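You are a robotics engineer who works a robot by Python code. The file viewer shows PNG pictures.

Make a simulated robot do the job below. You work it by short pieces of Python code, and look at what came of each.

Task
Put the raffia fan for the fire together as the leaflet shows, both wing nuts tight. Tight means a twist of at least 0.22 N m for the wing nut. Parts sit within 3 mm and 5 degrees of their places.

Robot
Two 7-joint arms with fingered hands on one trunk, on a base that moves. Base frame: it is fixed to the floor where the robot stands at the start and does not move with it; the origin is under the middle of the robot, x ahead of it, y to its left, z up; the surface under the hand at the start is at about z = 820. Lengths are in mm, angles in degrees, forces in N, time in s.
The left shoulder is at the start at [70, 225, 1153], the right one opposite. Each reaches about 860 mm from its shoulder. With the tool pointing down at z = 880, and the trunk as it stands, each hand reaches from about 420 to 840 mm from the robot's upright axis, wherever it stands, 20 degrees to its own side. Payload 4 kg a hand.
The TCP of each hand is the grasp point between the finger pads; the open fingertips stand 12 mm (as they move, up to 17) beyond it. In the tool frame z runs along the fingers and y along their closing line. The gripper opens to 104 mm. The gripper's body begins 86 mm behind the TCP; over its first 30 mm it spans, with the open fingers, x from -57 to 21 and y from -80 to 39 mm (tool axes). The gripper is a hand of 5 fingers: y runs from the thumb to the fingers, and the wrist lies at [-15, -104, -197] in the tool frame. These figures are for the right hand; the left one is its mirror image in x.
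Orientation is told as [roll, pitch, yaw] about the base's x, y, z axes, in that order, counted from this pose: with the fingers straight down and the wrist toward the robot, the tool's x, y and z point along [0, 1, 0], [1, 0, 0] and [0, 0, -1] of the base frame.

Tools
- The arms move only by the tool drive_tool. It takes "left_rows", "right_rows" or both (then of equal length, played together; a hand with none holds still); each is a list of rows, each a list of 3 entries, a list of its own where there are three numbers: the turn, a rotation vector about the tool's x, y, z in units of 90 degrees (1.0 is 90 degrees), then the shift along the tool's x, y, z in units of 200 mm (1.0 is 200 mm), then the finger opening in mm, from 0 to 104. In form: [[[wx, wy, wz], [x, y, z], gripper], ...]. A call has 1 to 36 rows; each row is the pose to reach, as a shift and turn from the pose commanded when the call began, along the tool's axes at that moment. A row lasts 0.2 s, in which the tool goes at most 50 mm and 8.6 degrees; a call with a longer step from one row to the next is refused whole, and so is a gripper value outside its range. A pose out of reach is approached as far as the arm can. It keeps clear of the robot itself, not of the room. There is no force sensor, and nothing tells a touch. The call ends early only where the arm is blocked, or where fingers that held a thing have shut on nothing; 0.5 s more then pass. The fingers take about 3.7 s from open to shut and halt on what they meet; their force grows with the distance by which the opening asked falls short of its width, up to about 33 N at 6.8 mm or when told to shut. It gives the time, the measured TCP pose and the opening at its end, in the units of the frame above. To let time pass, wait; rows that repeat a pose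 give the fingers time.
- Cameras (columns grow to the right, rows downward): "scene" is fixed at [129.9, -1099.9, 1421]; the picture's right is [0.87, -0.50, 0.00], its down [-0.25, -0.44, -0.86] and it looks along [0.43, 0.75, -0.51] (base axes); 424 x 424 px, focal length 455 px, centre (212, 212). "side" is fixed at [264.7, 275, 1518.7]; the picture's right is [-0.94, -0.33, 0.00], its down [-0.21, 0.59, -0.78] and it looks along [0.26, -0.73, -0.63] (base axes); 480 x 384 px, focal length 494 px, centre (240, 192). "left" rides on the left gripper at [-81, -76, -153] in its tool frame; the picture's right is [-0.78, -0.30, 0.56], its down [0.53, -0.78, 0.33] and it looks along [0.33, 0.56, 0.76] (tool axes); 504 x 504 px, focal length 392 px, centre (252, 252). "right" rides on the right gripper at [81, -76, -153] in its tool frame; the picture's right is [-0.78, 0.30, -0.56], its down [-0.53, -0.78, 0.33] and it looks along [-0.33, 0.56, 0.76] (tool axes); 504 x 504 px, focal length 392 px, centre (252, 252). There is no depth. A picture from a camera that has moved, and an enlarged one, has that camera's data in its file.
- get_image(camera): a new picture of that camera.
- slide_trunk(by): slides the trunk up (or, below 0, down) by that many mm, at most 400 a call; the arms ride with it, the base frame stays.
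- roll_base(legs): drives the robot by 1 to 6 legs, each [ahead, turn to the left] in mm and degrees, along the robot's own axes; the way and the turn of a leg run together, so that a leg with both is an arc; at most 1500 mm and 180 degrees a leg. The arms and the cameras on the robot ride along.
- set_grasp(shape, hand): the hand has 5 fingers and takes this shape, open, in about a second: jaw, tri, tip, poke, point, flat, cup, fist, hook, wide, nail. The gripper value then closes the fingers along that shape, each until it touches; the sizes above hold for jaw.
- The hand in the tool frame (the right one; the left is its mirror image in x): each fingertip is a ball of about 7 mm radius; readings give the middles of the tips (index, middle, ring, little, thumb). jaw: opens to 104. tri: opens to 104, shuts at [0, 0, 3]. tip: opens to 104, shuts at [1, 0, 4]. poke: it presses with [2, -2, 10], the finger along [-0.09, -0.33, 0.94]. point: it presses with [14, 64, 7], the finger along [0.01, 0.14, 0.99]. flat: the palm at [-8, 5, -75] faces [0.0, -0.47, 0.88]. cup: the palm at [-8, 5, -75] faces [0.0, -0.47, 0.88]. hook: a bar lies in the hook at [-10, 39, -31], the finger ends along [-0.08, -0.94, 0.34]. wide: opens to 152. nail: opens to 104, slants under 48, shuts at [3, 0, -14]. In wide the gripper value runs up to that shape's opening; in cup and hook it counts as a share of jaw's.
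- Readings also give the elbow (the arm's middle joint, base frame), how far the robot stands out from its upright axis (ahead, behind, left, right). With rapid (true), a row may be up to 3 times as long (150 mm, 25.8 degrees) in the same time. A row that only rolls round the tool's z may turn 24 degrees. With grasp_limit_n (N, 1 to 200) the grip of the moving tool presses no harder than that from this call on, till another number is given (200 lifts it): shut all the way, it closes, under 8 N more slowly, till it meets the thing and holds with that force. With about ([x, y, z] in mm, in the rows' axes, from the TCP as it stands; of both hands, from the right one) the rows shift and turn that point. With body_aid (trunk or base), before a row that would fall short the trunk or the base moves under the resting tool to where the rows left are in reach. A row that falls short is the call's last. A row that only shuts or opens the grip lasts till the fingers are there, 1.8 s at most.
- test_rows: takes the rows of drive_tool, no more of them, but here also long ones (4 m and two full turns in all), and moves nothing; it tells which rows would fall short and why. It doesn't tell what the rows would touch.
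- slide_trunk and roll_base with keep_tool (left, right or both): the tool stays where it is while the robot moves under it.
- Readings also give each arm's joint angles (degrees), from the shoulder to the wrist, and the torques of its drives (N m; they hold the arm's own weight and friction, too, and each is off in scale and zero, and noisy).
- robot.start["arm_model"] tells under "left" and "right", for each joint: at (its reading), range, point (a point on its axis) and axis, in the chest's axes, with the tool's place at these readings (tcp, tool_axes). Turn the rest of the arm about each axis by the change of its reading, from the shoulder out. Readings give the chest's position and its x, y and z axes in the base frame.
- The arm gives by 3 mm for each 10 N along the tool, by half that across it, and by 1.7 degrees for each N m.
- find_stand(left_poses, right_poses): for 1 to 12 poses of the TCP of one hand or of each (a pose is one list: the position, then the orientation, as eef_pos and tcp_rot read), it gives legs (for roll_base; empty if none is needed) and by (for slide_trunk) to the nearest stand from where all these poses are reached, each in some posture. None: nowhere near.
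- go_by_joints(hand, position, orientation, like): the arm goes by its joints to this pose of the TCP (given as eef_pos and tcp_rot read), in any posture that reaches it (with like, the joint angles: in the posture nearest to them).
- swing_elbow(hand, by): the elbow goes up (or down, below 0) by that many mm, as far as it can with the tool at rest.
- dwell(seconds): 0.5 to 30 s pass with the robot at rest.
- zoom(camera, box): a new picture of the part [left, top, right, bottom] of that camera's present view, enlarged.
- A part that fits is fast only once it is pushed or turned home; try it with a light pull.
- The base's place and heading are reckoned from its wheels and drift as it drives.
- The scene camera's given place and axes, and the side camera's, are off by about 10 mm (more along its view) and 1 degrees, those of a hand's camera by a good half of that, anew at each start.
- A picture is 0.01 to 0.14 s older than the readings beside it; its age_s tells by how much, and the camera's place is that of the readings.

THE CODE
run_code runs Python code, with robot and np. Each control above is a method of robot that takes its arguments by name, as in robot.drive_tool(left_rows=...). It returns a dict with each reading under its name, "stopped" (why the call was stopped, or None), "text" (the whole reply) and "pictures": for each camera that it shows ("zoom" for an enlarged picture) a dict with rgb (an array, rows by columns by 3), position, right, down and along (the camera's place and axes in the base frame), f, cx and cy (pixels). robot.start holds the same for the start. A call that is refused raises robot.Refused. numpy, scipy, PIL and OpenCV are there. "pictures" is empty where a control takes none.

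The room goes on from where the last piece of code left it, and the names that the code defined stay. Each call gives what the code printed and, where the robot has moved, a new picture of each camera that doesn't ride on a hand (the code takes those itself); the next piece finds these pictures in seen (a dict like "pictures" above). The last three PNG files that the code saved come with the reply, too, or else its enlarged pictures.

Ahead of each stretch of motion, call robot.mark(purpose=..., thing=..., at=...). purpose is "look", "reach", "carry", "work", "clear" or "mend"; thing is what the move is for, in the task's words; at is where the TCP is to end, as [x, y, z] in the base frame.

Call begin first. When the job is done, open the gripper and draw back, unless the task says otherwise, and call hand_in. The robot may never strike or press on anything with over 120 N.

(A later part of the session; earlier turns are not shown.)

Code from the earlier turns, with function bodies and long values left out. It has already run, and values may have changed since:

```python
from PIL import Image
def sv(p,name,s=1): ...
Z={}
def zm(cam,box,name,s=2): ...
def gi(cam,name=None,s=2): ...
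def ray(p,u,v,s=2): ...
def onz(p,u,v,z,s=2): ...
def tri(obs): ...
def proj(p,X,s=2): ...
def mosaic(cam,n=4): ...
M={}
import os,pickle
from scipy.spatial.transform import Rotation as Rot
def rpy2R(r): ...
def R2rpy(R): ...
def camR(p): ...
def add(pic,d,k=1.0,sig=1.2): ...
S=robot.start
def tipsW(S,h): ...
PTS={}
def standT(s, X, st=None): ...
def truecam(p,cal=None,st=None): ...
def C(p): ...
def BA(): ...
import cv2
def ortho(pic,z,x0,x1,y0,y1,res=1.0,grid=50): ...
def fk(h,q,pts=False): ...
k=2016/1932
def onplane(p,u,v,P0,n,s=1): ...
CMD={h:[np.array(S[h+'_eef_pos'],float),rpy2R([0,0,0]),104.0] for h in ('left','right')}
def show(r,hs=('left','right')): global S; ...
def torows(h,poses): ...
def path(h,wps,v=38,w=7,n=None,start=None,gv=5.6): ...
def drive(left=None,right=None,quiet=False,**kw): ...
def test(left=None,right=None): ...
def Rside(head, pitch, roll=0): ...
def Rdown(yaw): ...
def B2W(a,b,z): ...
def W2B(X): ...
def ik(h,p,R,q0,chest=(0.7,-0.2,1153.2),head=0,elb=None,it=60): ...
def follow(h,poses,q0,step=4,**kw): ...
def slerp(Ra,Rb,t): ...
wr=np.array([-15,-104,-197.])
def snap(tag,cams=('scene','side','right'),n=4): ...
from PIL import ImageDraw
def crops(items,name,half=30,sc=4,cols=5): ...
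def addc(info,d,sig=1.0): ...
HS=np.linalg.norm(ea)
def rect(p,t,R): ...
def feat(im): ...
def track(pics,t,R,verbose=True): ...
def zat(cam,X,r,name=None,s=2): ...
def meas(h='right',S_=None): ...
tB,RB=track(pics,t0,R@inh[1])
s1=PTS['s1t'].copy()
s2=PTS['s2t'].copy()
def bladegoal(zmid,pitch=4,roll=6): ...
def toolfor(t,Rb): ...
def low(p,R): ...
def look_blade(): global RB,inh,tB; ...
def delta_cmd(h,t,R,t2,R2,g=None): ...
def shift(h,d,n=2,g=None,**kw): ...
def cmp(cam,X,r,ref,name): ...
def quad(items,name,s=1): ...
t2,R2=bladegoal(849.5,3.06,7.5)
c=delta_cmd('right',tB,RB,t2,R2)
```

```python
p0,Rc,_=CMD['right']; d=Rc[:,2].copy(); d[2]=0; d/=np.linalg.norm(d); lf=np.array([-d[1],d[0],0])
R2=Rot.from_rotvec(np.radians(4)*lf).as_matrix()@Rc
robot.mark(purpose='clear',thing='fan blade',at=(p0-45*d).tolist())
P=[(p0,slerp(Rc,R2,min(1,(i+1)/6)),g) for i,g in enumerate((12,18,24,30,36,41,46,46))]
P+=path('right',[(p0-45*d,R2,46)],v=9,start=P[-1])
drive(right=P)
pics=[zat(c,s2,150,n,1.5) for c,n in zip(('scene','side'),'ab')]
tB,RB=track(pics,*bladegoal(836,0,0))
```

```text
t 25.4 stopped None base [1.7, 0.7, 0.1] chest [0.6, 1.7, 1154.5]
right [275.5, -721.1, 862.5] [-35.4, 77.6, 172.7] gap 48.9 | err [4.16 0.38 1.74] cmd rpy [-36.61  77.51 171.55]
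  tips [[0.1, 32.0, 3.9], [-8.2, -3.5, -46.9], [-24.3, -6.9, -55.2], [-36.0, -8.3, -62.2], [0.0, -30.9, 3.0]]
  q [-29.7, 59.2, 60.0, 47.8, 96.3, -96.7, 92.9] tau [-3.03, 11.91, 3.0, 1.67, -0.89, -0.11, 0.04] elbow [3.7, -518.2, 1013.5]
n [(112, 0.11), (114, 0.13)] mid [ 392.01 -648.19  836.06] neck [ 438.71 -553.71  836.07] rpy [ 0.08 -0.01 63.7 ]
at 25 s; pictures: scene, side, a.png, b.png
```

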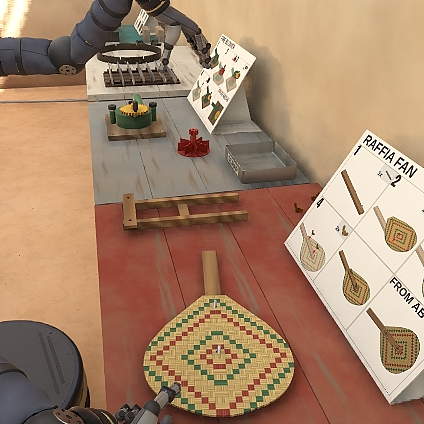

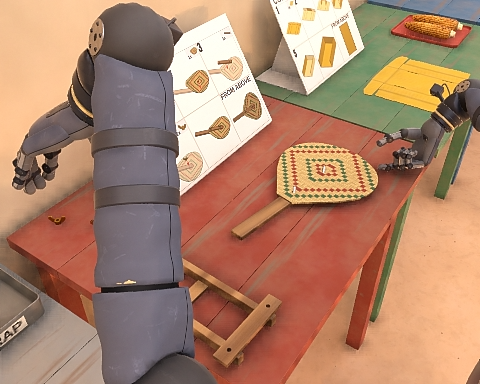

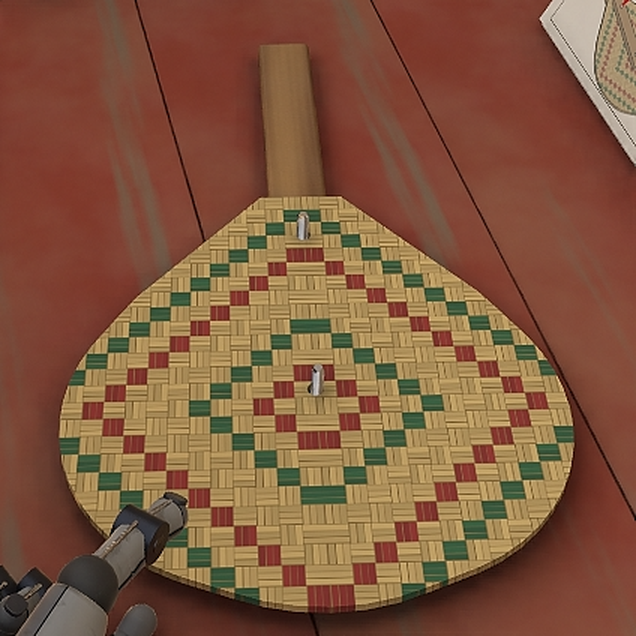

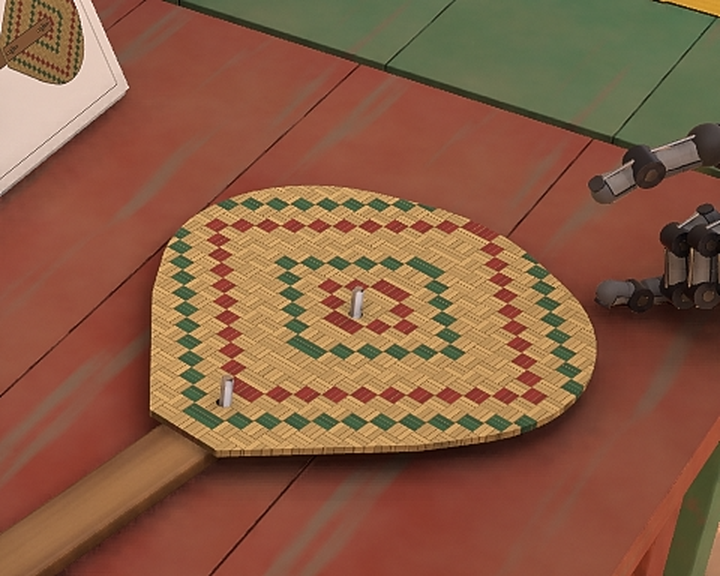

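```python
slA=PTS['slA'];slB=PTS['slB']; slc=(slA+slB)/2; ys=np.degrees(np.arctan2(*(slA-slB)[1::-1]))-90; print(slc,ys)
Rs=Rdown(ys); ps=slc+Rs[:,0]*2.5; ps[2]=849.5
Ra=CMD['right'][1]; p0=CMD['right'][0]; ph=ps+[0,0,35]
w0=p0+Ra@wr; w1=ph+Rs@wr
wp=[(p0-6*d+[0,0,28],Ra,46)]
for t,tz in [(0.3,.65),(0.6,1.05),(0.88,1.2)]:
    R=slerp(Ra,Rs,t); w=w0+(w1-w0)*t; w[2]=w0[2]+(w1[2]-w0[2])*tz; w[0]+=25*np.sin(np.pi*t); wp.append((w-R@wr,R,46+58*t))
P=path('right',wp+[(ph,Rs,104)]); print(len(P)); 
print([ (np.round(p).tolist(),round(min(low(p,R).min(),(p+R@[0,g/2+7,4])[2]-7))) for p,R,g in P[::3]])
test(right=P)
robot.mark(purpose='reach',thing='short slat',at=ps.tolist())
drive(right=P)
show(robot.set_grasp(shape='tri',hand='right'),['right'])
gi('right','a',1.5)
```

```text
[ 413.95 -178.65  849.81] -18.01556048214384
29
[([268.0, -724.0, 879.0], 842), ([269.0, -710.0, 888.0], 850), ([286.0, -639.0, 885.0], 844), ([309.0, -539.0, 881.0], 839), ([326.0, -464.0, 883.0], 843), ([343.0, -394.0, 887.0], 851), ([361.0, -329.0, 891.0], 862), ([379.0, -272.0, 895.0], 873), ([396.0, -223.0, 895.0], 879), ([411.0, -185.0, 887.0], 875)]
right hand would fall short: row 22, 23, 24 (row 22: joint 4 at its end (1 is at the shoulder); short by 19.0 mm and 6.0 degrees; another posture of the arm reaches the last pose; with body_aid the robot looks for a place from which the rows are in reach)
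right fingertips at the last pose, as now bent (base frame): [[445.0, -186.0, 880.0], [410.0, -183.0, 931.0], [401.0, -198.0, 939.0], [396.0, -208.0, 946.0], [385.0, -167.0, 881.0]]
!! t: 30.3
left_eef_pos: [601.8, -104.5, 1146.4]
left_tcp_rot: [0.0, 0.0, 0.0]
left_finger_gap: 103.7
left_shape: jaw
left_fingertips: [[-6.1, 58.0, 2.0], [11.1, 60.0, 4.1], [28.4, 60.3, 0.9], [43.0, 57.3, -19.1], [-0.3, -58.9, 2.0]]
left_joint angles: [85.6, -16.2, -39.9, 64.2, 21.3, -110.4, 46.2]
left_joint torques: [17.0, 0.46, 3.34, 3.95, -0.63, 0.77, 0.05]
left_elbow: [383.2, 119.0, 1144.4]
right_eef_pos: [379.5, -282.6, 893.9]
right_tcp_rot: [16.7, 13.5, -40.6]
right_finger_gap: 91.6
right_shape: tip
right_fingertips: [[-0.3, 53.5, 4.1], [-9.8, -2.6, -47.4], [-24.3, -6.9, -55.2], [-37.3, -8.4, -60.5], [-0.1, -53.6, 3.5]]
right_joint angles: [-35.0, 105.4, 15.4, 143.9, 50.4, -62.8, 123.2]
right_joint torques: [5.91, 7.49, 5.34, 1.13, -0.46, -0.08, -0.05]
right_elbow: [138.2, -541.1, 1218.2]
right hand out of reach, approached as far as the arm can: row 22 (row 22: joint 4 at its end (1 is at the shoulder); short by 10.0 mm and 3.0 degrees)
right joints allow a turn about the tool's z of: [120.0, -10.0]
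trunk travel left (down, up): [-648.0, 292.0]
robot x, y, heading: [1.7, 0.7, 0.1]
stands out: [678.0, 270.0, 308.0, 618.0]
chest position: [-0.8, -0.0, 1153.1]
chest axes: [[1.0, 0.0, 0.0003], [0.0, 1.0, 0.001], [-0.0003, -0.001, 1.0]]
t 30.3 stopped None base [1.7, 0.7, 0.1] chest [-0.8, -0.0, 1153.1]
right [379.5, -282.6, 893.9] [16.7, 13.5, -40.6] gap 91.6 | err [ -35.23 -106.33    9.4 ] cmd rpy [ -0.     0.   -18.02]
  tips [[-0.3, 53.5, 4.1], [-9.8, -2.6, -47.4], [-24.3, -6.9, -55.2], [-37.3, -8.4, -60.5], [-0.1, -53.6, 3.5]]
  q [-35.0, 105.4, 15.4, 143.9, 50.4, -62.8, 123.2] tau [5.91, 7.49, 5.34, 1.13, -0.46, -0.08, -0.05] elbow [138.2, -541.1, 1218.2]
t 31.2 stopped None base [1.7, 0.7, 0.1] chest [1.0, -0.1, 1153.0]
right [380.0, -282.1, 893.7] [16.7, 13.5, -40.6] gap 100.6 | err [ -34.73 -105.83    9.2 ] cmd rpy [ -0.     0.   -18.02]
  tips [[8.0, 57.8, 2.9], [-8.3, 53.9, 3.5], [-24.3, -6.9, -55.2], [-37.3, -8.4, -60.5], [0.1, -58.6, 1.5]]
  q [-35.1, 105.3, 15.4, 143.8, 50.4, -62.8, 123.1] tau [6.81, 7.36, 5.29, 0.89, -0.57, -0.05, -0.03] elbow [138.4, -542.6, 1216.0]
at 31 s; pictures: scene, side, a.png
```

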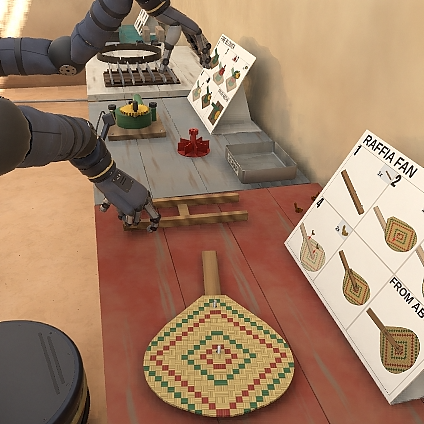

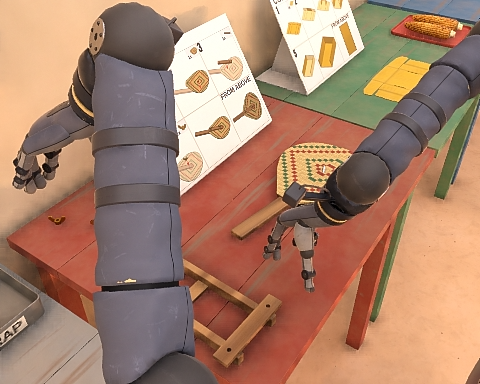

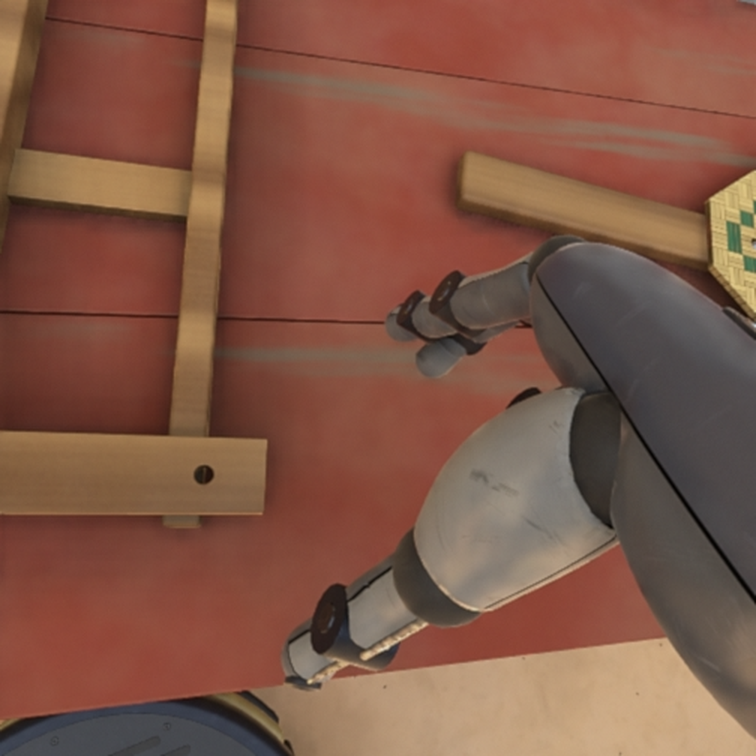

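```python
def resync(h):
    tips=np.array(S[h+'_fingertips']); rng=np.random.default_rng(0); A=[];B=[]
    for k in range(8):
        s=rng.normal(size=3); s=s/np.linalg.norm(s)*(1.2 if k else 0)
        t=robot.test_rows(**{h+'_rows':[[[0,0,0],s.tolist(),50]]})
        key=[x for x in t if x.startswith(h+' fingertips')][0]
        A.append(tips+s*200);B.append(np.array(t[key]))
    A=np.vstack(A);B=np.vstack(B)
    R=Rot.align_vectors(B-B.mean(0),A-A.mean(0))[0].as_matrix(); p=B.mean(0)-R@A.mean(0)
    print('resync',h,p,R2rpy(R),'was',CMD[h][0],R2rpy(CMD[h][1]),'rms',np.std(B-A@R.T-p)); CMD[h][0]=p;CMD[h][1]=R
def test(left=None,right=None):
    P={h:list(x) for h,x in (('left',left),('right',right)) if x}
    n=max(len(x) for x in P.values())
    for h in P: P[h]+= [P[h][-1]]*(n-len(P[h]))
    t=robot.test_rows(**{h+'_rows':torows(h,P[h]) for h in P})['text']
    ok='would fall short' not in t
    if not ok: print('\n'.join(l for l in t.split('\n') if 'fingertips' not in l))
    return ok
def go(left=None,right=None,**kw):
    assert test(left,right),'not in reach'
    return drive(left,right,**kw)
resync('right'); CMD['right'][2]=104
ph=ps+[0,0,22]
P=path('right',[(ps+[-3,-22,42],slerp(CMD['right'][1],Rs,.85),62),(ph,Rs,46)]); print(len(P),test(right=P))
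```

```text
resync right [ 378.57 -282.26  893.62] [ 16.7   13.52 -40.42] was [ 414.73 -176.27  884.5 ] [ -0.     0.   -18.02] rms 0.4293930183448828
11 True
at 31 s; pictures: scene, side
```

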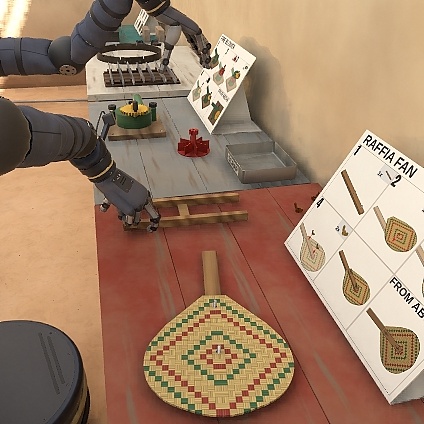

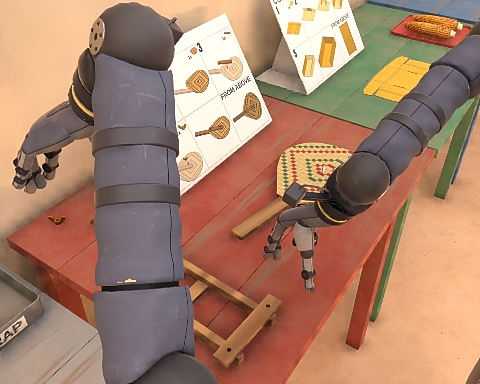

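```python
ps=slc.copy(); ps[2]=848.8
robot.mark(purpose='reach',thing='short slat',at=ps.tolist())
P=path('right',[(ps+[-4,-25,44],slerp(CMD['right'][1],Rs,.85),66),(ps+[0,0,22],Rs,48),(ps,Rs,40)],v=20)
go(right=P)
print(tipsW(S,'right')[[0,1,4]])
quad([('scene',slc,90),('side',slc,90),('right',slc,70)],'a',1.2)
```

```text
t 34.2 stopped None base [1.7, 0.7, 0.1] chest [0.8, -0.2, 1152.7]
right [413.8, -179.5, 851.0] [0.3, 0.0, -17.7] gap 37.8 | err [-0.15 -0.85  2.2 ] cmd rpy [  0.     0.   -18.02]
  tips [[8.5, 24.8, 4.3], [-8.9, 25.6, 3.4], [-25.2, -6.7, -55.9], [-35.8, -7.6, -62.4], [-0.1, -24.6, 3.2]]
  q [-66.5, 146.8, 38.0, 137.6, 40.5, -72.9, 135.6] tau [12.44, 1.48, 4.42, 0.6, -0.42, -0.45, -0.07] elbow [335.3, -396.3, 1251.1]
[[ 440.02 -178.92  846.74]
 [ 435.49 -195.74  847.55]
 [ 390.34 -172.1   847.8 ]]
at 34 s; pictures: scene, side, a.png
```

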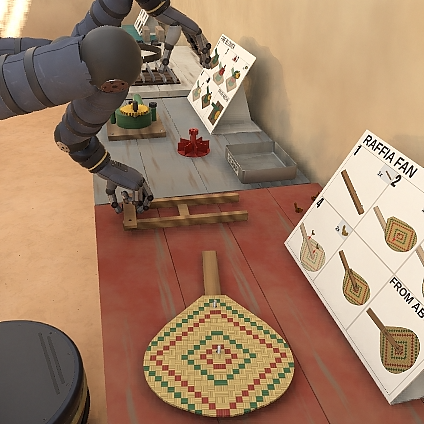

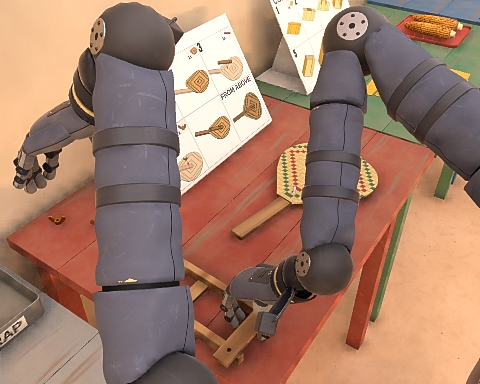

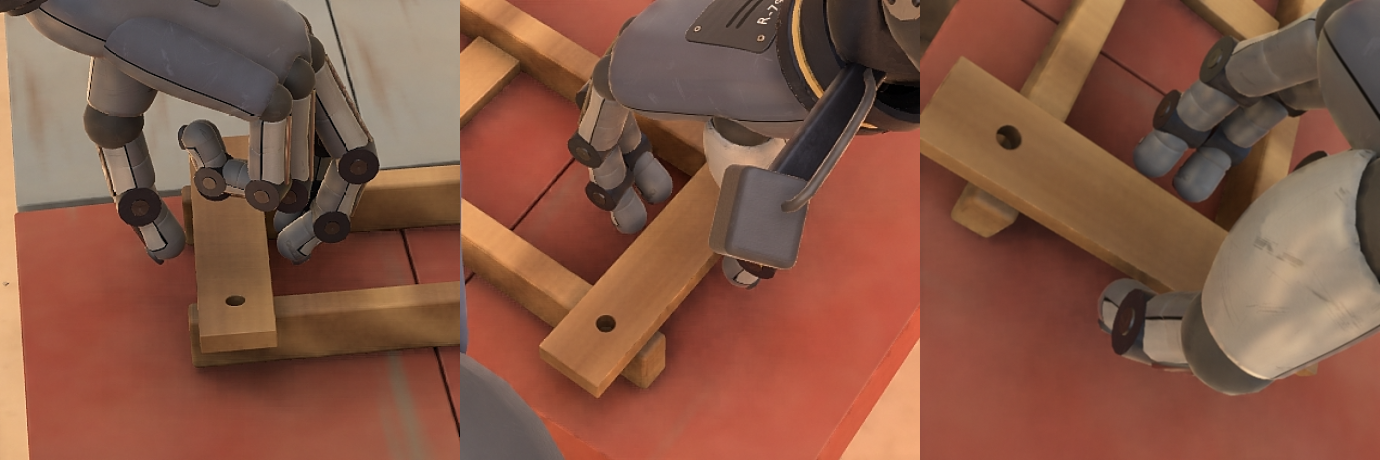

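```python
p=ps+[0,0,-1.8]
go(right=[(p,Rs,g) for g in (36,30,24,22,22)])
print(tipsW(S,'right')[[0,1,4]])
NP=[0]
def zc(items,name,r=12,W=240,cols=4):
    """items (cam,label,X): fresh 6x+ zooms, crop r mm around X. returns info"""
    rows=(len(items)+cols-1)//cols; im=Image.new('RGB',(W*min(cols,len(items)),W*rows)); info=[]
    for i,(cam,lab,X) in enumerate(items):
        z=zat(cam,X,r*1.3) if isinstance(cam,str) else cam
        u,v=proj(z,X,1); h=r*z['f']/((np.array(X)-z['position'])@z['along']); k=2*h/W
        A=np.array([[k,0,u-h+.5*k-.5],[0,k,v-h+.5*k-.5]])
        src=cv2.GaussianBlur(z['rgb'],(0,0),k/2.5) if k>1.2 else z['rgb']
        o=cv2.warpAffine(src,A,(W,W),flags=cv2.INTER_CUBIC|cv2.WARP_INVERSE_MAP)
        c=Image.fromarray(o); d=ImageDraw.Draw(c); d.ellipse((W/2-1.5,W/2-1.5,W/2+.5,W/2+.5),fill=(0,255,255)); d.text((3,3),'%d %s %s'%(i,z['cam'],lab),fill=(0,255,0))
        im.paste(c,((i%cols)*W,(i//cols)*W))
        q=dict(z); q['f']=z['f']/k; q['cx']=(z['cx']-(u-h))/k+(i%cols)*W; q['cy']=(z['cy']-(v-h))/k+(i//cols)*W; info.append(q)
    im.save(name+'.png'); return info
I=zc([('scene','s1',s1),(pics[1],'s1',s1),('scene','s2',s2),(pics[1],'s2',s2)],'a',r=8)
```

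```text
t 36.2 stopped None base [1.7, 0.7, 0.1] chest [0.9, -0.2, 1152.7]
right [414.3, -180.8, 848.1] [0.2, -0.1, -17.7] gap 25.4 | err [ 0.35 -2.15  1.1 ] cmd rpy [  0.     0.   -18.02]
  tips [[7.7, 19.7, 4.2], [-9.2, 19.1, 2.8], [-25.0, -6.3, -65.2], [-37.1, -5.9, -69.8], [0.3, -17.9, 2.0]]
  q [-66.7, 146.6, 37.7, 137.5, 40.1, -72.8, 135.6] tau [12.16, 1.37, 4.47, 0.7, -0.52, -0.53, -0.02] elbow [337.5, -398.2, 1250.2]
[[ 435.42 -179.44  843.96]
 [ 429.71 -195.36  845.3 ]
 [ 397.34 -175.07  846.07]]
at 36 s; pictures: scene, side, a.png
```

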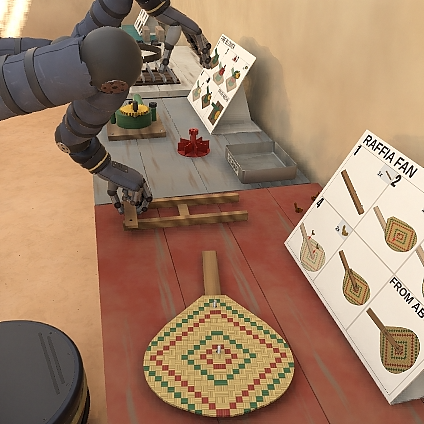

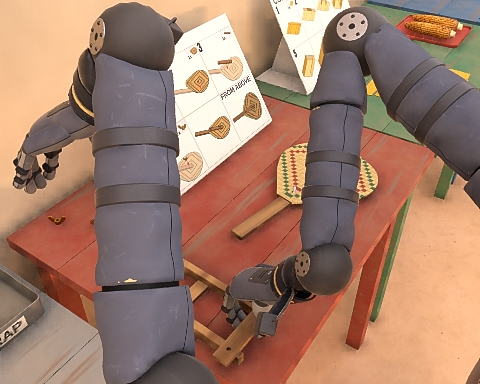

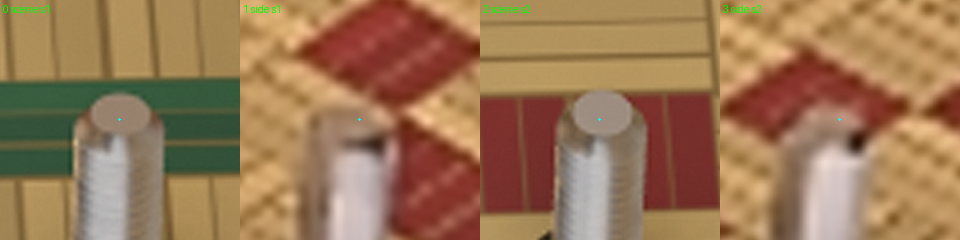

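```python
s1=onz(I[0],120,114,852.1,1); s2=onz(I[2],602,113,852.1,1); hd=np.degrees(np.arctan2(*(s1-s2)[1::-1])); print(s1,s2,hd,np.linalg.norm(s1-s2))
p,R=meas(); hA=R.T@(slA-p); hB=R.T@(slB-p); print(hA,hB)
Rt=Rdown(hd-90+0.3); pt=(s1+s2)/2+[0,0,14]-Rt@(hA+hB)/2; p0=CMD['right'][0]
P=path('right',[(p0+[3,-3,24],Rs,22),(np.array([432,-300,890.]),slerp(Rs,Rt,.2),22),(pt+[8,60,18],Rt,22),(pt,Rt,22)],v=30)
robot.mark(purpose='carry',thing='short slat',at=(pt-[0,0,19]).tolist())
go(right=P)
p,R=meas(); A=p+R@hA;B=p+R@hB
I=zc([('scene','A',A),('side','A',A),('right','A',A),('scene','B',B),('side','B',B),('right','B',B)],'a',r=14,cols=3,W=280)
```

```text
[ 437.63 -554.62  852.1 ] [ 392.32 -649.41  852.1 ] 64.45146365601879 105.07144429554904
[54.58 -0.69 -1.47] [-50.68  -1.27  -1.94]
t 40.8 stopped None base [1.7, 0.7, 0.1] chest [-0.2, -0.2, 1152.4]
right [412.5, -606.0, 865.0] [0.1, 0.1, -25.1] gap 24.4 | err [-2.53 -1.8   0.6 ] cmd rpy [  0.     0.   -25.25]
  tips [[9.5, 18.9, 3.7], [-7.7, 20.0, 2.5], [-25.2, -3.7, -66.0], [-36.9, -5.5, -71.3], [0.5, -19.3, 3.9]]
  q [-8.6, 117.4, -39.4, 101.9, 56.4, -11.0, 74.0] tau [6.75, 13.82, 4.83, -2.19, -0.24, 0.14, 0.0] elbow [105.1, -523.7, 1289.3]
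at 41 s; pictures: scene, side, a.png
```

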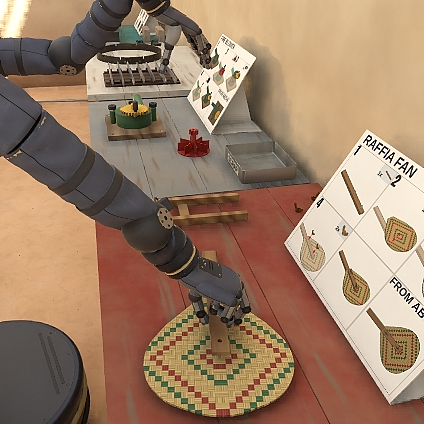

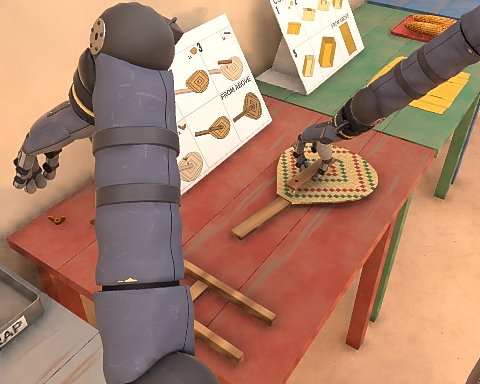

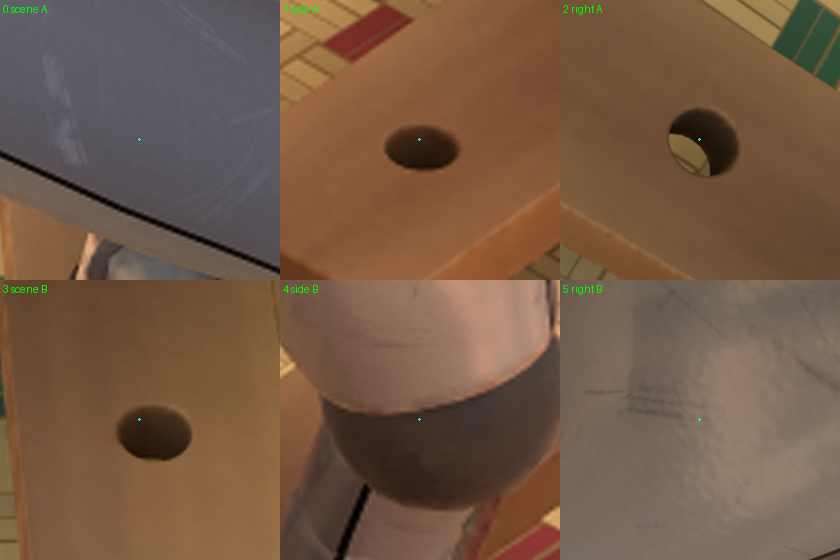

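```python
def reg(cam,r=130,X=None):
    z=zat(cam,tB+RB@[30,0,0] if X is None else X,r); t,R=track([z],tB,RB); D=RB@R.T
    def fix(q):
        q=dict(q); q['position']=tB+D@(q['position']-t)
        for k in('right','down','along'): q[k]=D@q[k]
        return q
    print('reg shift at neck',tB+HS*RB[:,0]-t-HS*R[:,0]); return fix
tB,RB=track([zat(c,tB,135) for c in('scene','side')],tB,RB)
fx=reg('right')
def slatpose(I,a_side,a_right,b_scene,fx):
    print('raw',tri([(I[1],*a_side,1),(I[2],*a_right,1)]))
    A,e=tri([(I[1],*a_side,1),(fx(I[2]),*a_right,1)]); o,d=ray(I[3],*b_scene,1)
    b=(A-o)@d; B=o+d*(b-np.sqrt(b*b-(A-o)@(A-o)+105.15**2)); print('A-s1',A-s1,e,'B-s2',B-s2); return A,B
A,B=slatpose(I,(422,148),(704,142.5),(154,433),fx)
```

```text
n [(91, 0.09), (60, 0.09)] mid [ 391.97 -648.18  836.1 ] neck [ 438.72 -553.73  836.14] rpy [ 0.09 -0.02 63.67]
n [(30, 0.06)] mid [ 392.72 -648.96  835.93] neck [ 439.34 -554.43  835.93] rpy [ 0.06  0.   63.75]
reg shift at neck [-0.62  0.71  0.22]
raw (array([ 435.2, -557.2,  865.1]), [0.3, 0.3])
A-s1 [-2.83 -1.88 13.3 ] [0.0, 0.0] B-s2 [-1.23 -2.72 13.02]
at 41 s; pictures: 271_zoom.png, 273_zoom.png, 275_zoom.png
```

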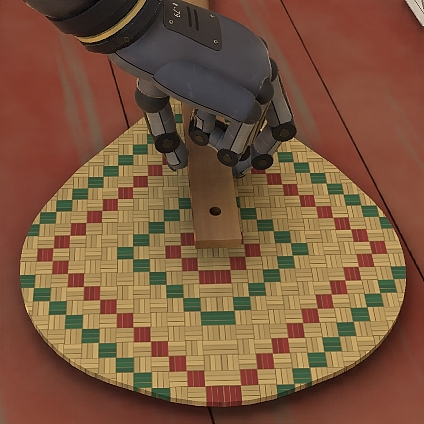

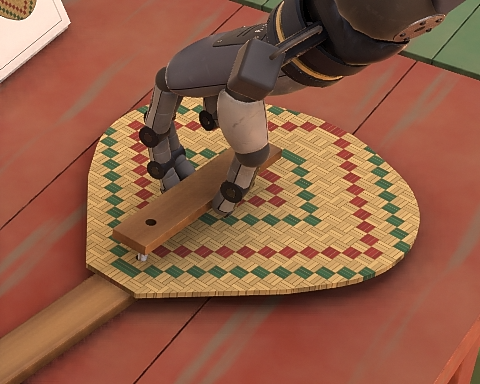

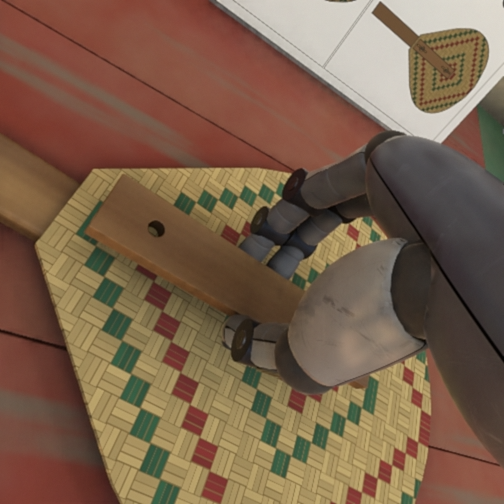

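```python
def slatmove(dz,gain=1.0,n=3):
    dy=hd-np.degrees(np.arctan2(*(A-B)[1::-1])); d=((s1+s2)-(A+B))/2*gain; d[2]=dz; print('move',d,dy)
    c=(A+B)/2; go(right=path('right',[delta_cmd('right',c,np.eye(3),c+d,Rot.from_euler('z',dy*gain,degrees=True).as_matrix())],n=n))
p,R=meas(); hA=R.T@(A-p); hB=R.T@(B-p)
slatmove(-3.3,.85)
p,R=meas(); A=p+R@hA;B=p+R@hB; print(A-s1,B-s2)
fx=reg('right')
I=zc([('side','A',A),('side','A',A),('right','A',A),('scene','B',B)],'a',r=10,cols=4,W=240)
```

```text
move [ 1.73  1.96 -3.3 ] -0.9832618003676146
t 41.7 stopped None base [1.7, 0.7, 0.1] chest [-0.1, -0.3, 1152.4]
right [416.3, -602.1, 860.6] [-0.1, 0.1, -26.0] gap 24.4 | err [-0.46  0.17 -0.5 ] cmd rpy [  0.     0.   -26.08]
  tips [[9.5, 18.9, 3.7], [-7.7, 20.0, 2.5], [-25.2, -3.7, -66.0], [-36.9, -5.5, -71.3], [0.5, -19.3, 3.9]]
  q [-8.1, 116.0, -38.4, 102.1, 55.6, -13.4, 74.5] tau [6.72, 13.83, 4.92, -2.17, -0.26, 0.14, 0.01] elbow [104.0, -527.2, 1278.8]
[1.74 1.66 8.71] [1.85 1.52 8.8 ]
n [(28, 0.06)] mid [ 393.36 -649.09  835.3 ] neck [ 439.87 -554.51  835.39] rpy [ 0.15 -0.05 63.82]
reg shift at neck [-1.15  0.79  0.75]
at 42 s; pictures: scene, side, a.png
```

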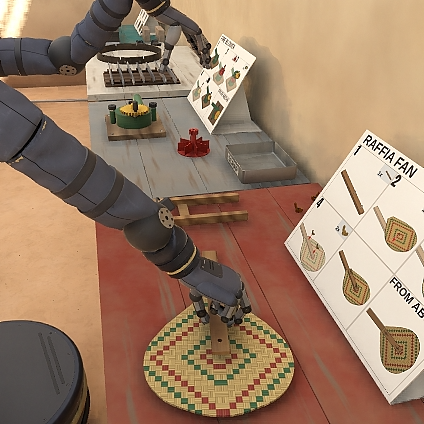

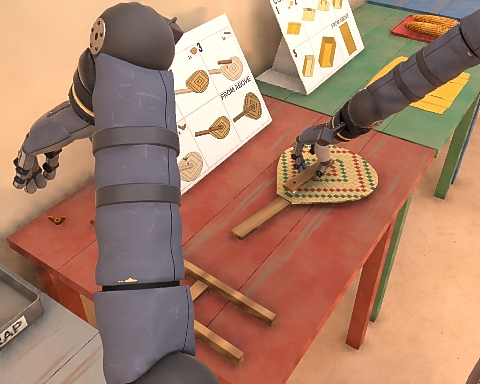

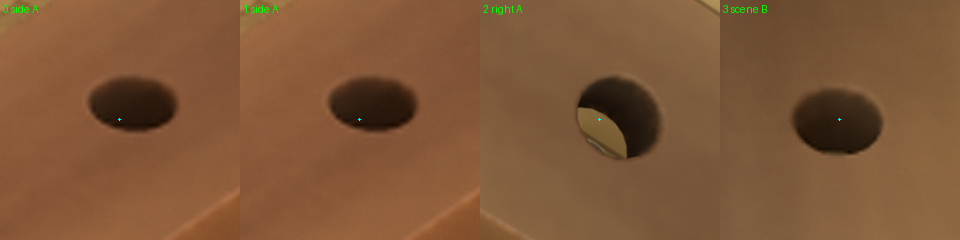

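```python
A,B=slatpose(I,(373.5,103),(619,116.5),(838,121),fx)
e=((s1+s2)-(A+B))/2
p,R=meas(); hA=R.T@(A-p); hB=R.T@(B-p)
if np.hypot(*e[:2])<1.6:
    p0,Rc,g=CMD['right']
    go(right=[(p0+[e[0]*.6,e[1]*.6,-.5],Rc,g),(p0+[e[0]*.6,e[1]*.6,-2],Rc,g),(p0+[e[0]*.6,e[1]*.6,-4],Rc,g),(p0+[e[0]*.6,e[1]*.6,-5],Rc,g)])
    p,R=meas(); A=p+R@hA;B=p+R@hB; print(A-s1,B-s2)
    fx=reg('right')
    I=zc([('side','A',A),('side','A',A),('right','A',A),('scene','B',B)],'a',r=10,cols=4,W=240)
```

```text
raw (array([ 438.9, -553.9,  862.4]), [0.4, 0.4])
A-s1 [ 0.77  1.12 10.4 ] [0.0, 0.0] B-s2 [1.22 0.82 9.68]
t 42.7 stopped None base [1.7, 0.7, 0.1] chest [-0.3, -0.3, 1152.4]
right [416.7, -603.3, 854.6] [0.0, 0.1, -26.0] gap 24.4 | err [ 0.54 -0.45 -1.5 ] cmd rpy [  0.     0.   -26.08]
  tips [[9.5, 18.9, 3.7], [-7.7, 20.0, 2.5], [-25.2, -3.7, -66.0], [-36.9, -5.5, -71.3], [0.5, -19.3, 3.9]]
  q [-8.1, 114.9, -38.2, 101.7, 54.9, -13.9, 74.4] tau [6.48, 14.15, 5.29, -2.5, -0.29, 0.14, -0.03] elbow [103.2, -528.9, 1276.1]
[ 1.17 -0.09  4.49] [ 1.62 -0.38  3.59]
n [(29, 0.06)] mid [ 391.78 -649.81  834.98] neck [ 438.47 -555.32  835.01] rpy [ 0.17 -0.02 63.7 ]
reg shift at neck [0.25 1.6  1.13]
at 43 s; pictures: scene, side, a.png
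```

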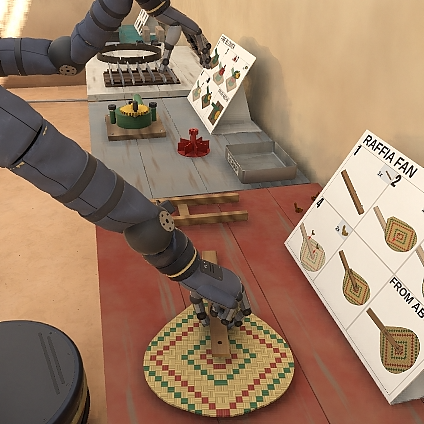

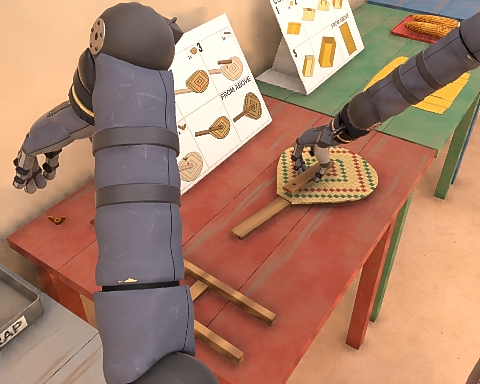

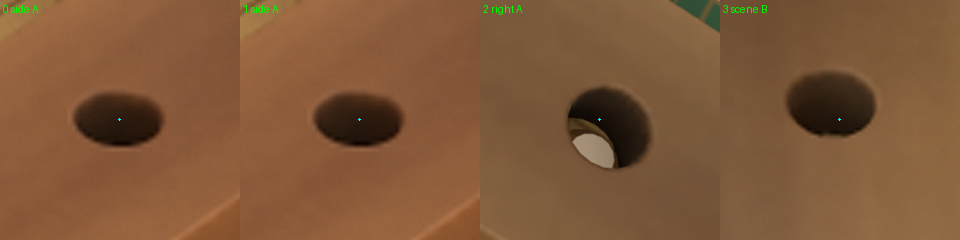

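```python
A,B=slatpose(I,(358.5,119),(610,127),(831.5,103),fx)
p0,Rc,g=CMD['right']; p1=p0+[-.4,-.2,-6.5]
P=path('right',[(p1,Rc,g)],n=4)+[(p1,Rc,28),(p1,Rc,34),(p1,Rc,40)]
go(right=P)
quad([('scene',(s1+s2)/2,80),('side',(s1+s2)/2,80),('right',s1,50)],'a',1.1)
```

```text
raw (array([ 439. , -556.1,  855.4]), [0.2, 0.2])
A-s1 [1.17 0.32 4.9 ] [0.0, 0.0] B-s2 [1.11 0.26 5.25]
t 45.2 stopped None base [1.7, 0.7, 0.1] chest [-0.2, -0.2, 1152.4]
right [416.2, -604.0, 848.1] [-0.1, 0.1, -26.0] gap 40.2 | err [ 0.44 -0.95 -1.5 ] cmd rpy [  0.     0.   -26.08]
  tips [[9.6, 27.0, 3.9], [-9.7, 27.5, 3.1], [-24.9, -7.3, -56.6], [-37.1, -8.4, -63.4], [0.2, -28.2, 2.9]]
  q [-7.8, 113.3, -38.2, 101.3, 53.7, -14.6, 74.4] tau [6.33, 14.34, 5.38, -2.08, -0.22, 0.18, -0.04] elbow [104.0, -532.9, 1268.0]
at 45 s; pictures: scene, side, a.png
```

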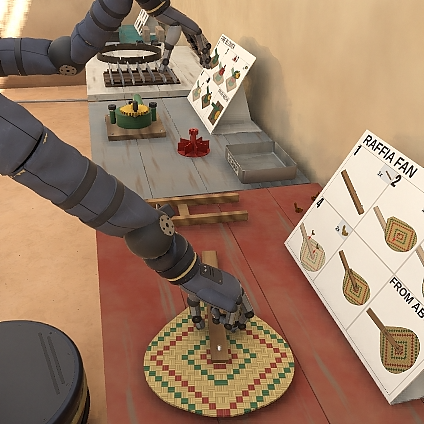

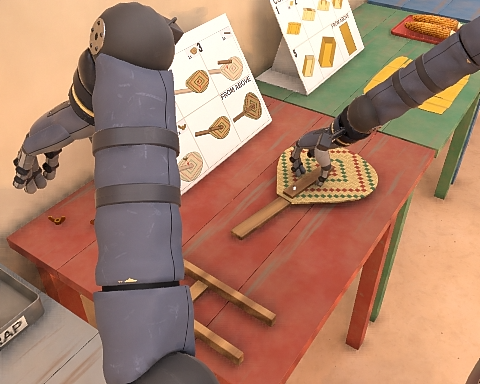

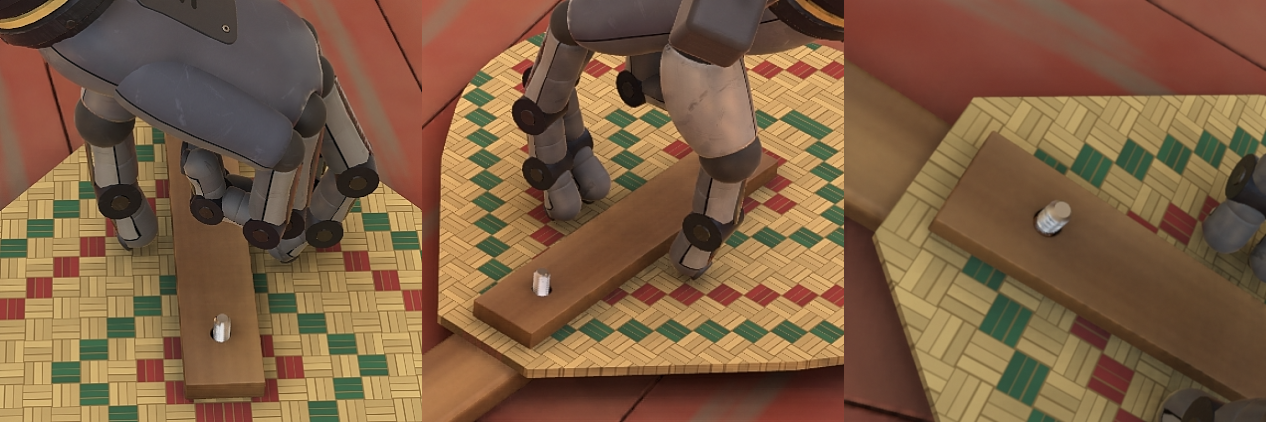

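```python
for k_,c in zip('efg',('scene','right','left')): Z[k_]['cam']=c
e_,f_,g_=[C(Z[k_]) for k_ in 'efg']
n1,er=tri([(e_,309,405),(f_,417,771)]);print(n1,er,PTS['n1'])
n2,er=tri([(e_,591,209),(f_,448,325),(g_,327,338)]);print(n2,er,PTS['n2'])
w1a=tri([(f_,372,643),(e_,263,302)]);w1b=tri([(f_,539,802),(e_,369,394)])
w2a=tri([(f_,493,204),(e_,648,124),(g_,207,243)]);w2b=tri([(f_,474,353),(e_,550,189),(g_,423,327)])
print(w1a,w1b,w2a,w2b)
zw=(w2a[0][2]+w2b[0][2])/2
for a,b in ((onz(f_,372,643,zw),onz(f_,539,802,zw)),(w2a[0],w2b[0])): print(np.linalg.norm(a-b),np.degrees(np.arctan2(*(a-b)[1::-1])),(a+b)/2)
a,b=onz(f_,372,643,zw),onz(f_,539,802,zw); d=(a-b)/np.linalg.norm(a-b); nrm=np.array([d[1],-d[0],0]); c=onz(f_,417,771,n2[2]); c[2]=0
for q in [(384,664),(351,625),(320,659),(326,720),(350,772),(372,752),(518,786),(552,824),(535,858),(472,865),(430,845),(450,812)]:
    X=onplane(f_,*q,c-1.5*nrm,nrm,2); print(q,round((X-c)@d,1),round(X[2]-819,1))
print('hub dia',np.linalg.norm(onz(g_,262,356,n2[2])-onz(g_,393,318,n2[2])),'hole',np.linalg.norm(onz(g_,294,347,n2[2])-onz(g_,360,328,n2[2])))
```

```text
[ 802.7 -337.2  827.9] [0.0, 0.0] [ 802.95 -337.03  827.64]
[ 879.9 -309.7  827.6] [0.0, 0.3, 0.2] [ 879.63 -309.76  827.59]
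(array([ 803.1, -323.6,  838.3]), [0.1, 0.1]) (array([ 801.2, -351.3,  837.7]), [0.0, 0.0]) (array([ 892.9, -305.5,  837.3]), [0.2, 0.1, 0.2]) (array([ 866.4, -314.3,  836.8]), [0.5, 0.2, 0.5])
27.77875332142057 84.85482590634014 [ 803.3  -337.48  837.05]
27.92740589456887 18.37006121814518 [ 879.65 -309.9   837.05]
(384, 664) 10.9 18.3
(351, 625) 16.8 19.2
(320, 659) 17.5 12.1
(326, 720) 12.6 5.7
(350, 772) 6.4 2.3
(372, 752) 5.7 7.1
(518, 786) -10.9 18.9
(552, 824) -17.1 18.3
(535, 858) -18.1 12.6
(472, 865) -12.5 4.9
(430, 845) -6.9 2.6
(450, 812) -6.3 8.6
hub dia 13.029250315426395 hole 6.56343244581618
at 45 s; pictures: none, as the robot has not moved
```

```python
U=np.array([np.cos(np.radians(-14.9)),np.sin(np.radians(-14.9)),0]);V=np.array([-U[1],U[0],0])
print('table back u',PTS['Tfl']@U,'front',PTS['TFL']@U,'n2',n2@U,n2@V,'n1',n1@U,n1@V)
a=M['left0']['rgb'][480:820,1380:1660].astype(float)
Image.fromarray(np.clip((a-30)*2.2,0,255).astype('u1')).resize((560,680)).save('a.png')
def wallrect(pic,u):
    p=C(pic); vs=np.arange(700,-1100,-3.);zs=np.arange(1350,820,-3.); ZZ,VV=np.meshgrid(zs,vs,indexing='ij')
    D=u*U+VV[...,None]*V+ZZ[...,None]*[0,0,1]-p['position']; zz=D@p['along']; uu=p['cx']+p['f']*(D@p['right'])/zz; vv=p['cy']+p['f']*(D@p['down'])/zz; uu[zz<1]=-9
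    g=cv2.remap(cv2.GaussianBlur(p['rgb'][...,0].astype('f4'),(0,0),1),uu.astype('f4'),vv.astype('f4'),1)
    return np.clip(128+1500*(np.log(cv2.GaussianBlur(g,(0,0),1.5)+1)-np.log(cv2.GaussianBlur(g,(0,0),10)+1)),0,255).astype('u1')
for k_,c in (('l0','left'),('r0','right')): Z[k_]['cam']=c
s0=dict(robot.start['pictures']['scene']);s0['cam']='scene'
Image.fromarray(np.vstack([wallrect(p,1030) for p in (Z['l0'],Z['r0'],s0)])).resize((1200,1062)).save('b.png')
l0=C('left0')
for q in [(1425,550),(1445,530)]: X=onz(l0,q[0]*k,q[1]*k,0,1); print(X,X@U)
```

```text
table back u 982.3740571947257 front 363.0931165158959 n2 929.948338234847 -73.03552706899848 n1 862.4152567229946 -119.46152088187755
[1573.72 -257.14    0.  ] 1586.9291942721127
[1579.82 -283.73    0.  ] 1599.6561748302727
at 45 s; pictures: a.png, b.png
```

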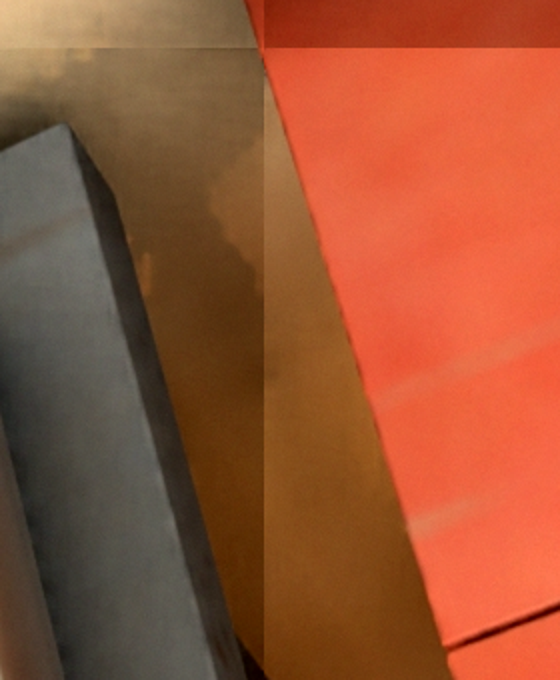

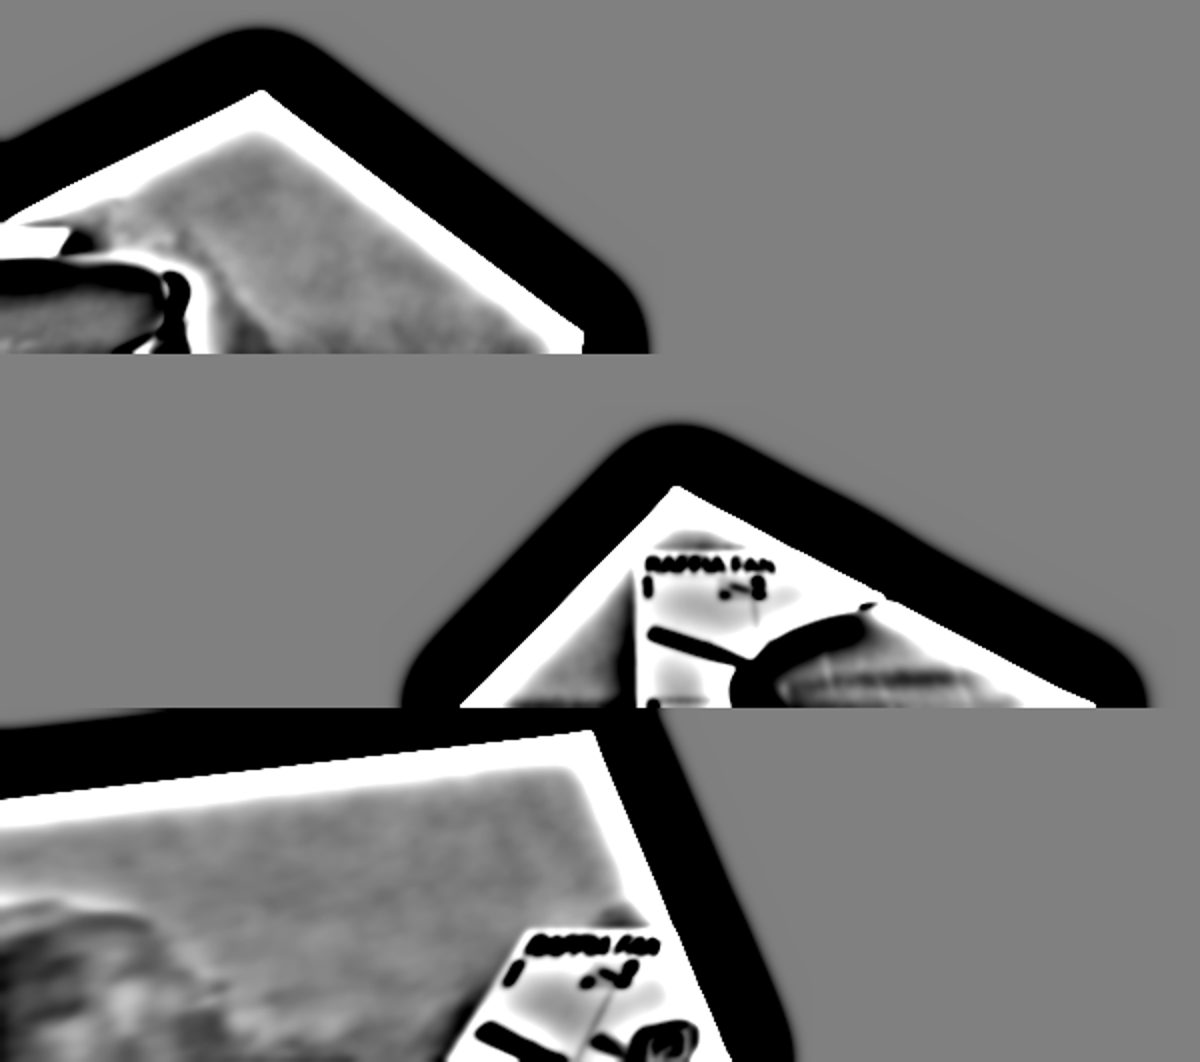

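```python
for u in range(985,1120,10):
    a=wallrect(Z['l0'],u).astype(float)[95:150,135:200]; b=wallrect(s0,u).astype(float)[95:150,135:200]
    print(u,round(np.corrcoef(a.ravel(),b.ravel())[0,1],2),end='; ')
print()
wl=np.array([15,-104,-197.])
def sh(pos,head,h,z=1153): return np.r_[pos,z]+Rot.from_euler('z',head,degrees=True).apply([70,225 if h=='left' else -225,0])
hp=s1+(s1-s2)/105.1*125; hp[2]=830
for head,L in [(-45,110),(-45,140),(-55,130),(-55,160),(-62,170),(-70,200)]:
    pos=L*np.array([np.cos(np.radians(head)),np.sin(np.radians(head))]); sl=sh(pos,head,'left'); sr=sh(pos,head,'right')
    dl=lambda p,y: round(np.linalg.norm(p+Rdown(y)@wl-sl)); dr=lambda p,y: round(np.linalg.norm(p+Rdown(y)@wr-sr))
    print(head,L,'u',round(pos@U[:2]),'Lsh',sl[:2].round(),'n1',dl(n1,-5),'n2',dl(n2,-72),'s1',[dl(s1,y) for y in (20,-20,-80,-140,-180)],'s2',[dl(s2,y) for y in (20,-20,-80,-140,-180)],'hold',dl(hp,-25),'| R s1',[dr(s1,y) for y in (60,0,-60,-120)],'s2',[dr(s2,y) for y in (60,0,-60,-120)])
LP=[[*map(float,n1+[0,0,3]),0,0,-5],[*map(float,n2+[0,0,3]),0,0,-72]]+[[*map(float,s+[0,0,12]),0,0,y] for s in (s1,s2) for y in (-10,-80,-150)]+[[*map(float,hp),0,0,-25]]
RP=[[*map(float,s+[0,0,15]),0,0,y] for s in (s1,s2) for y in (0,-60)]
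print(robot.find_stand(left_poses=LP,right_poses=RP)['text'])
```

```text
985 0.13; 995 0.12; 1005 -0.0; 1015 -0.15; 1025 -0.22; 1035 -0.25; 1045 -0.23; 1055 -0.18; 1065 -0.13; 1075 -0.15; 1085 -0.16; 1095 -0.12; 1105 -0.08; 1115 -0.02; 
-45 110 u 95 Lsh [286.  32.] n1 554 n2 636 s1 [619, 550, 514, 592, 662] s2 [710, 640, 594, 664, 735] hold 450 | R s1 [574, 474, 457, 546] s2 [609, 506, 467, 544]
-45 140 u 121 Lsh [308.  11.] n1 525 n2 609 s1 [596, 527, 489, 565, 634] s2 [690, 619, 570, 638, 709] hold 426 | R s1 [545, 445, 430, 520] s2 [580, 477, 438, 516]
-55 130 u 99 Lsh [299. -35.] n1 505 n2 602 s1 [552, 484, 449, 528, 596] s2 [645, 574, 528, 597, 668] hold 386 | R s1 [599, 500, 488, 580] s2 [629, 526, 493, 573]
-55 160 u 122 Lsh [316. -59.] n1 478 n2 580 s1 [527, 458, 421, 499, 567] s2 [621, 551, 501, 569, 640] hold 359 | R s1 [571, 473, 464, 557] s2 [600, 497, 466, 547]
-62 170 u 116 Lsh [ 311. -106.] n1 459 n2 574 s1 [482, 413, 379, 460, 528] s2 [575, 504, 457, 527, 597] hold 319 | R s1 [598, 500, 495, 589] s2 [623, 521, 494, 577]
-70 200 u 114 Lsh [ 304. -177.] n1 439 n2 574 s1 [414, 347, 320, 406, 471] s2 [505, 436, 391, 465, 534] hold 263 | R s1 [618, 522, 522, 618] s2 [638, 537, 516, 602]
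legs: [[0.0, -68.2], [403.9, 0.0], [0.0, 38.2]]
by: 100.0
at 45 s; pictures: scene, side
```

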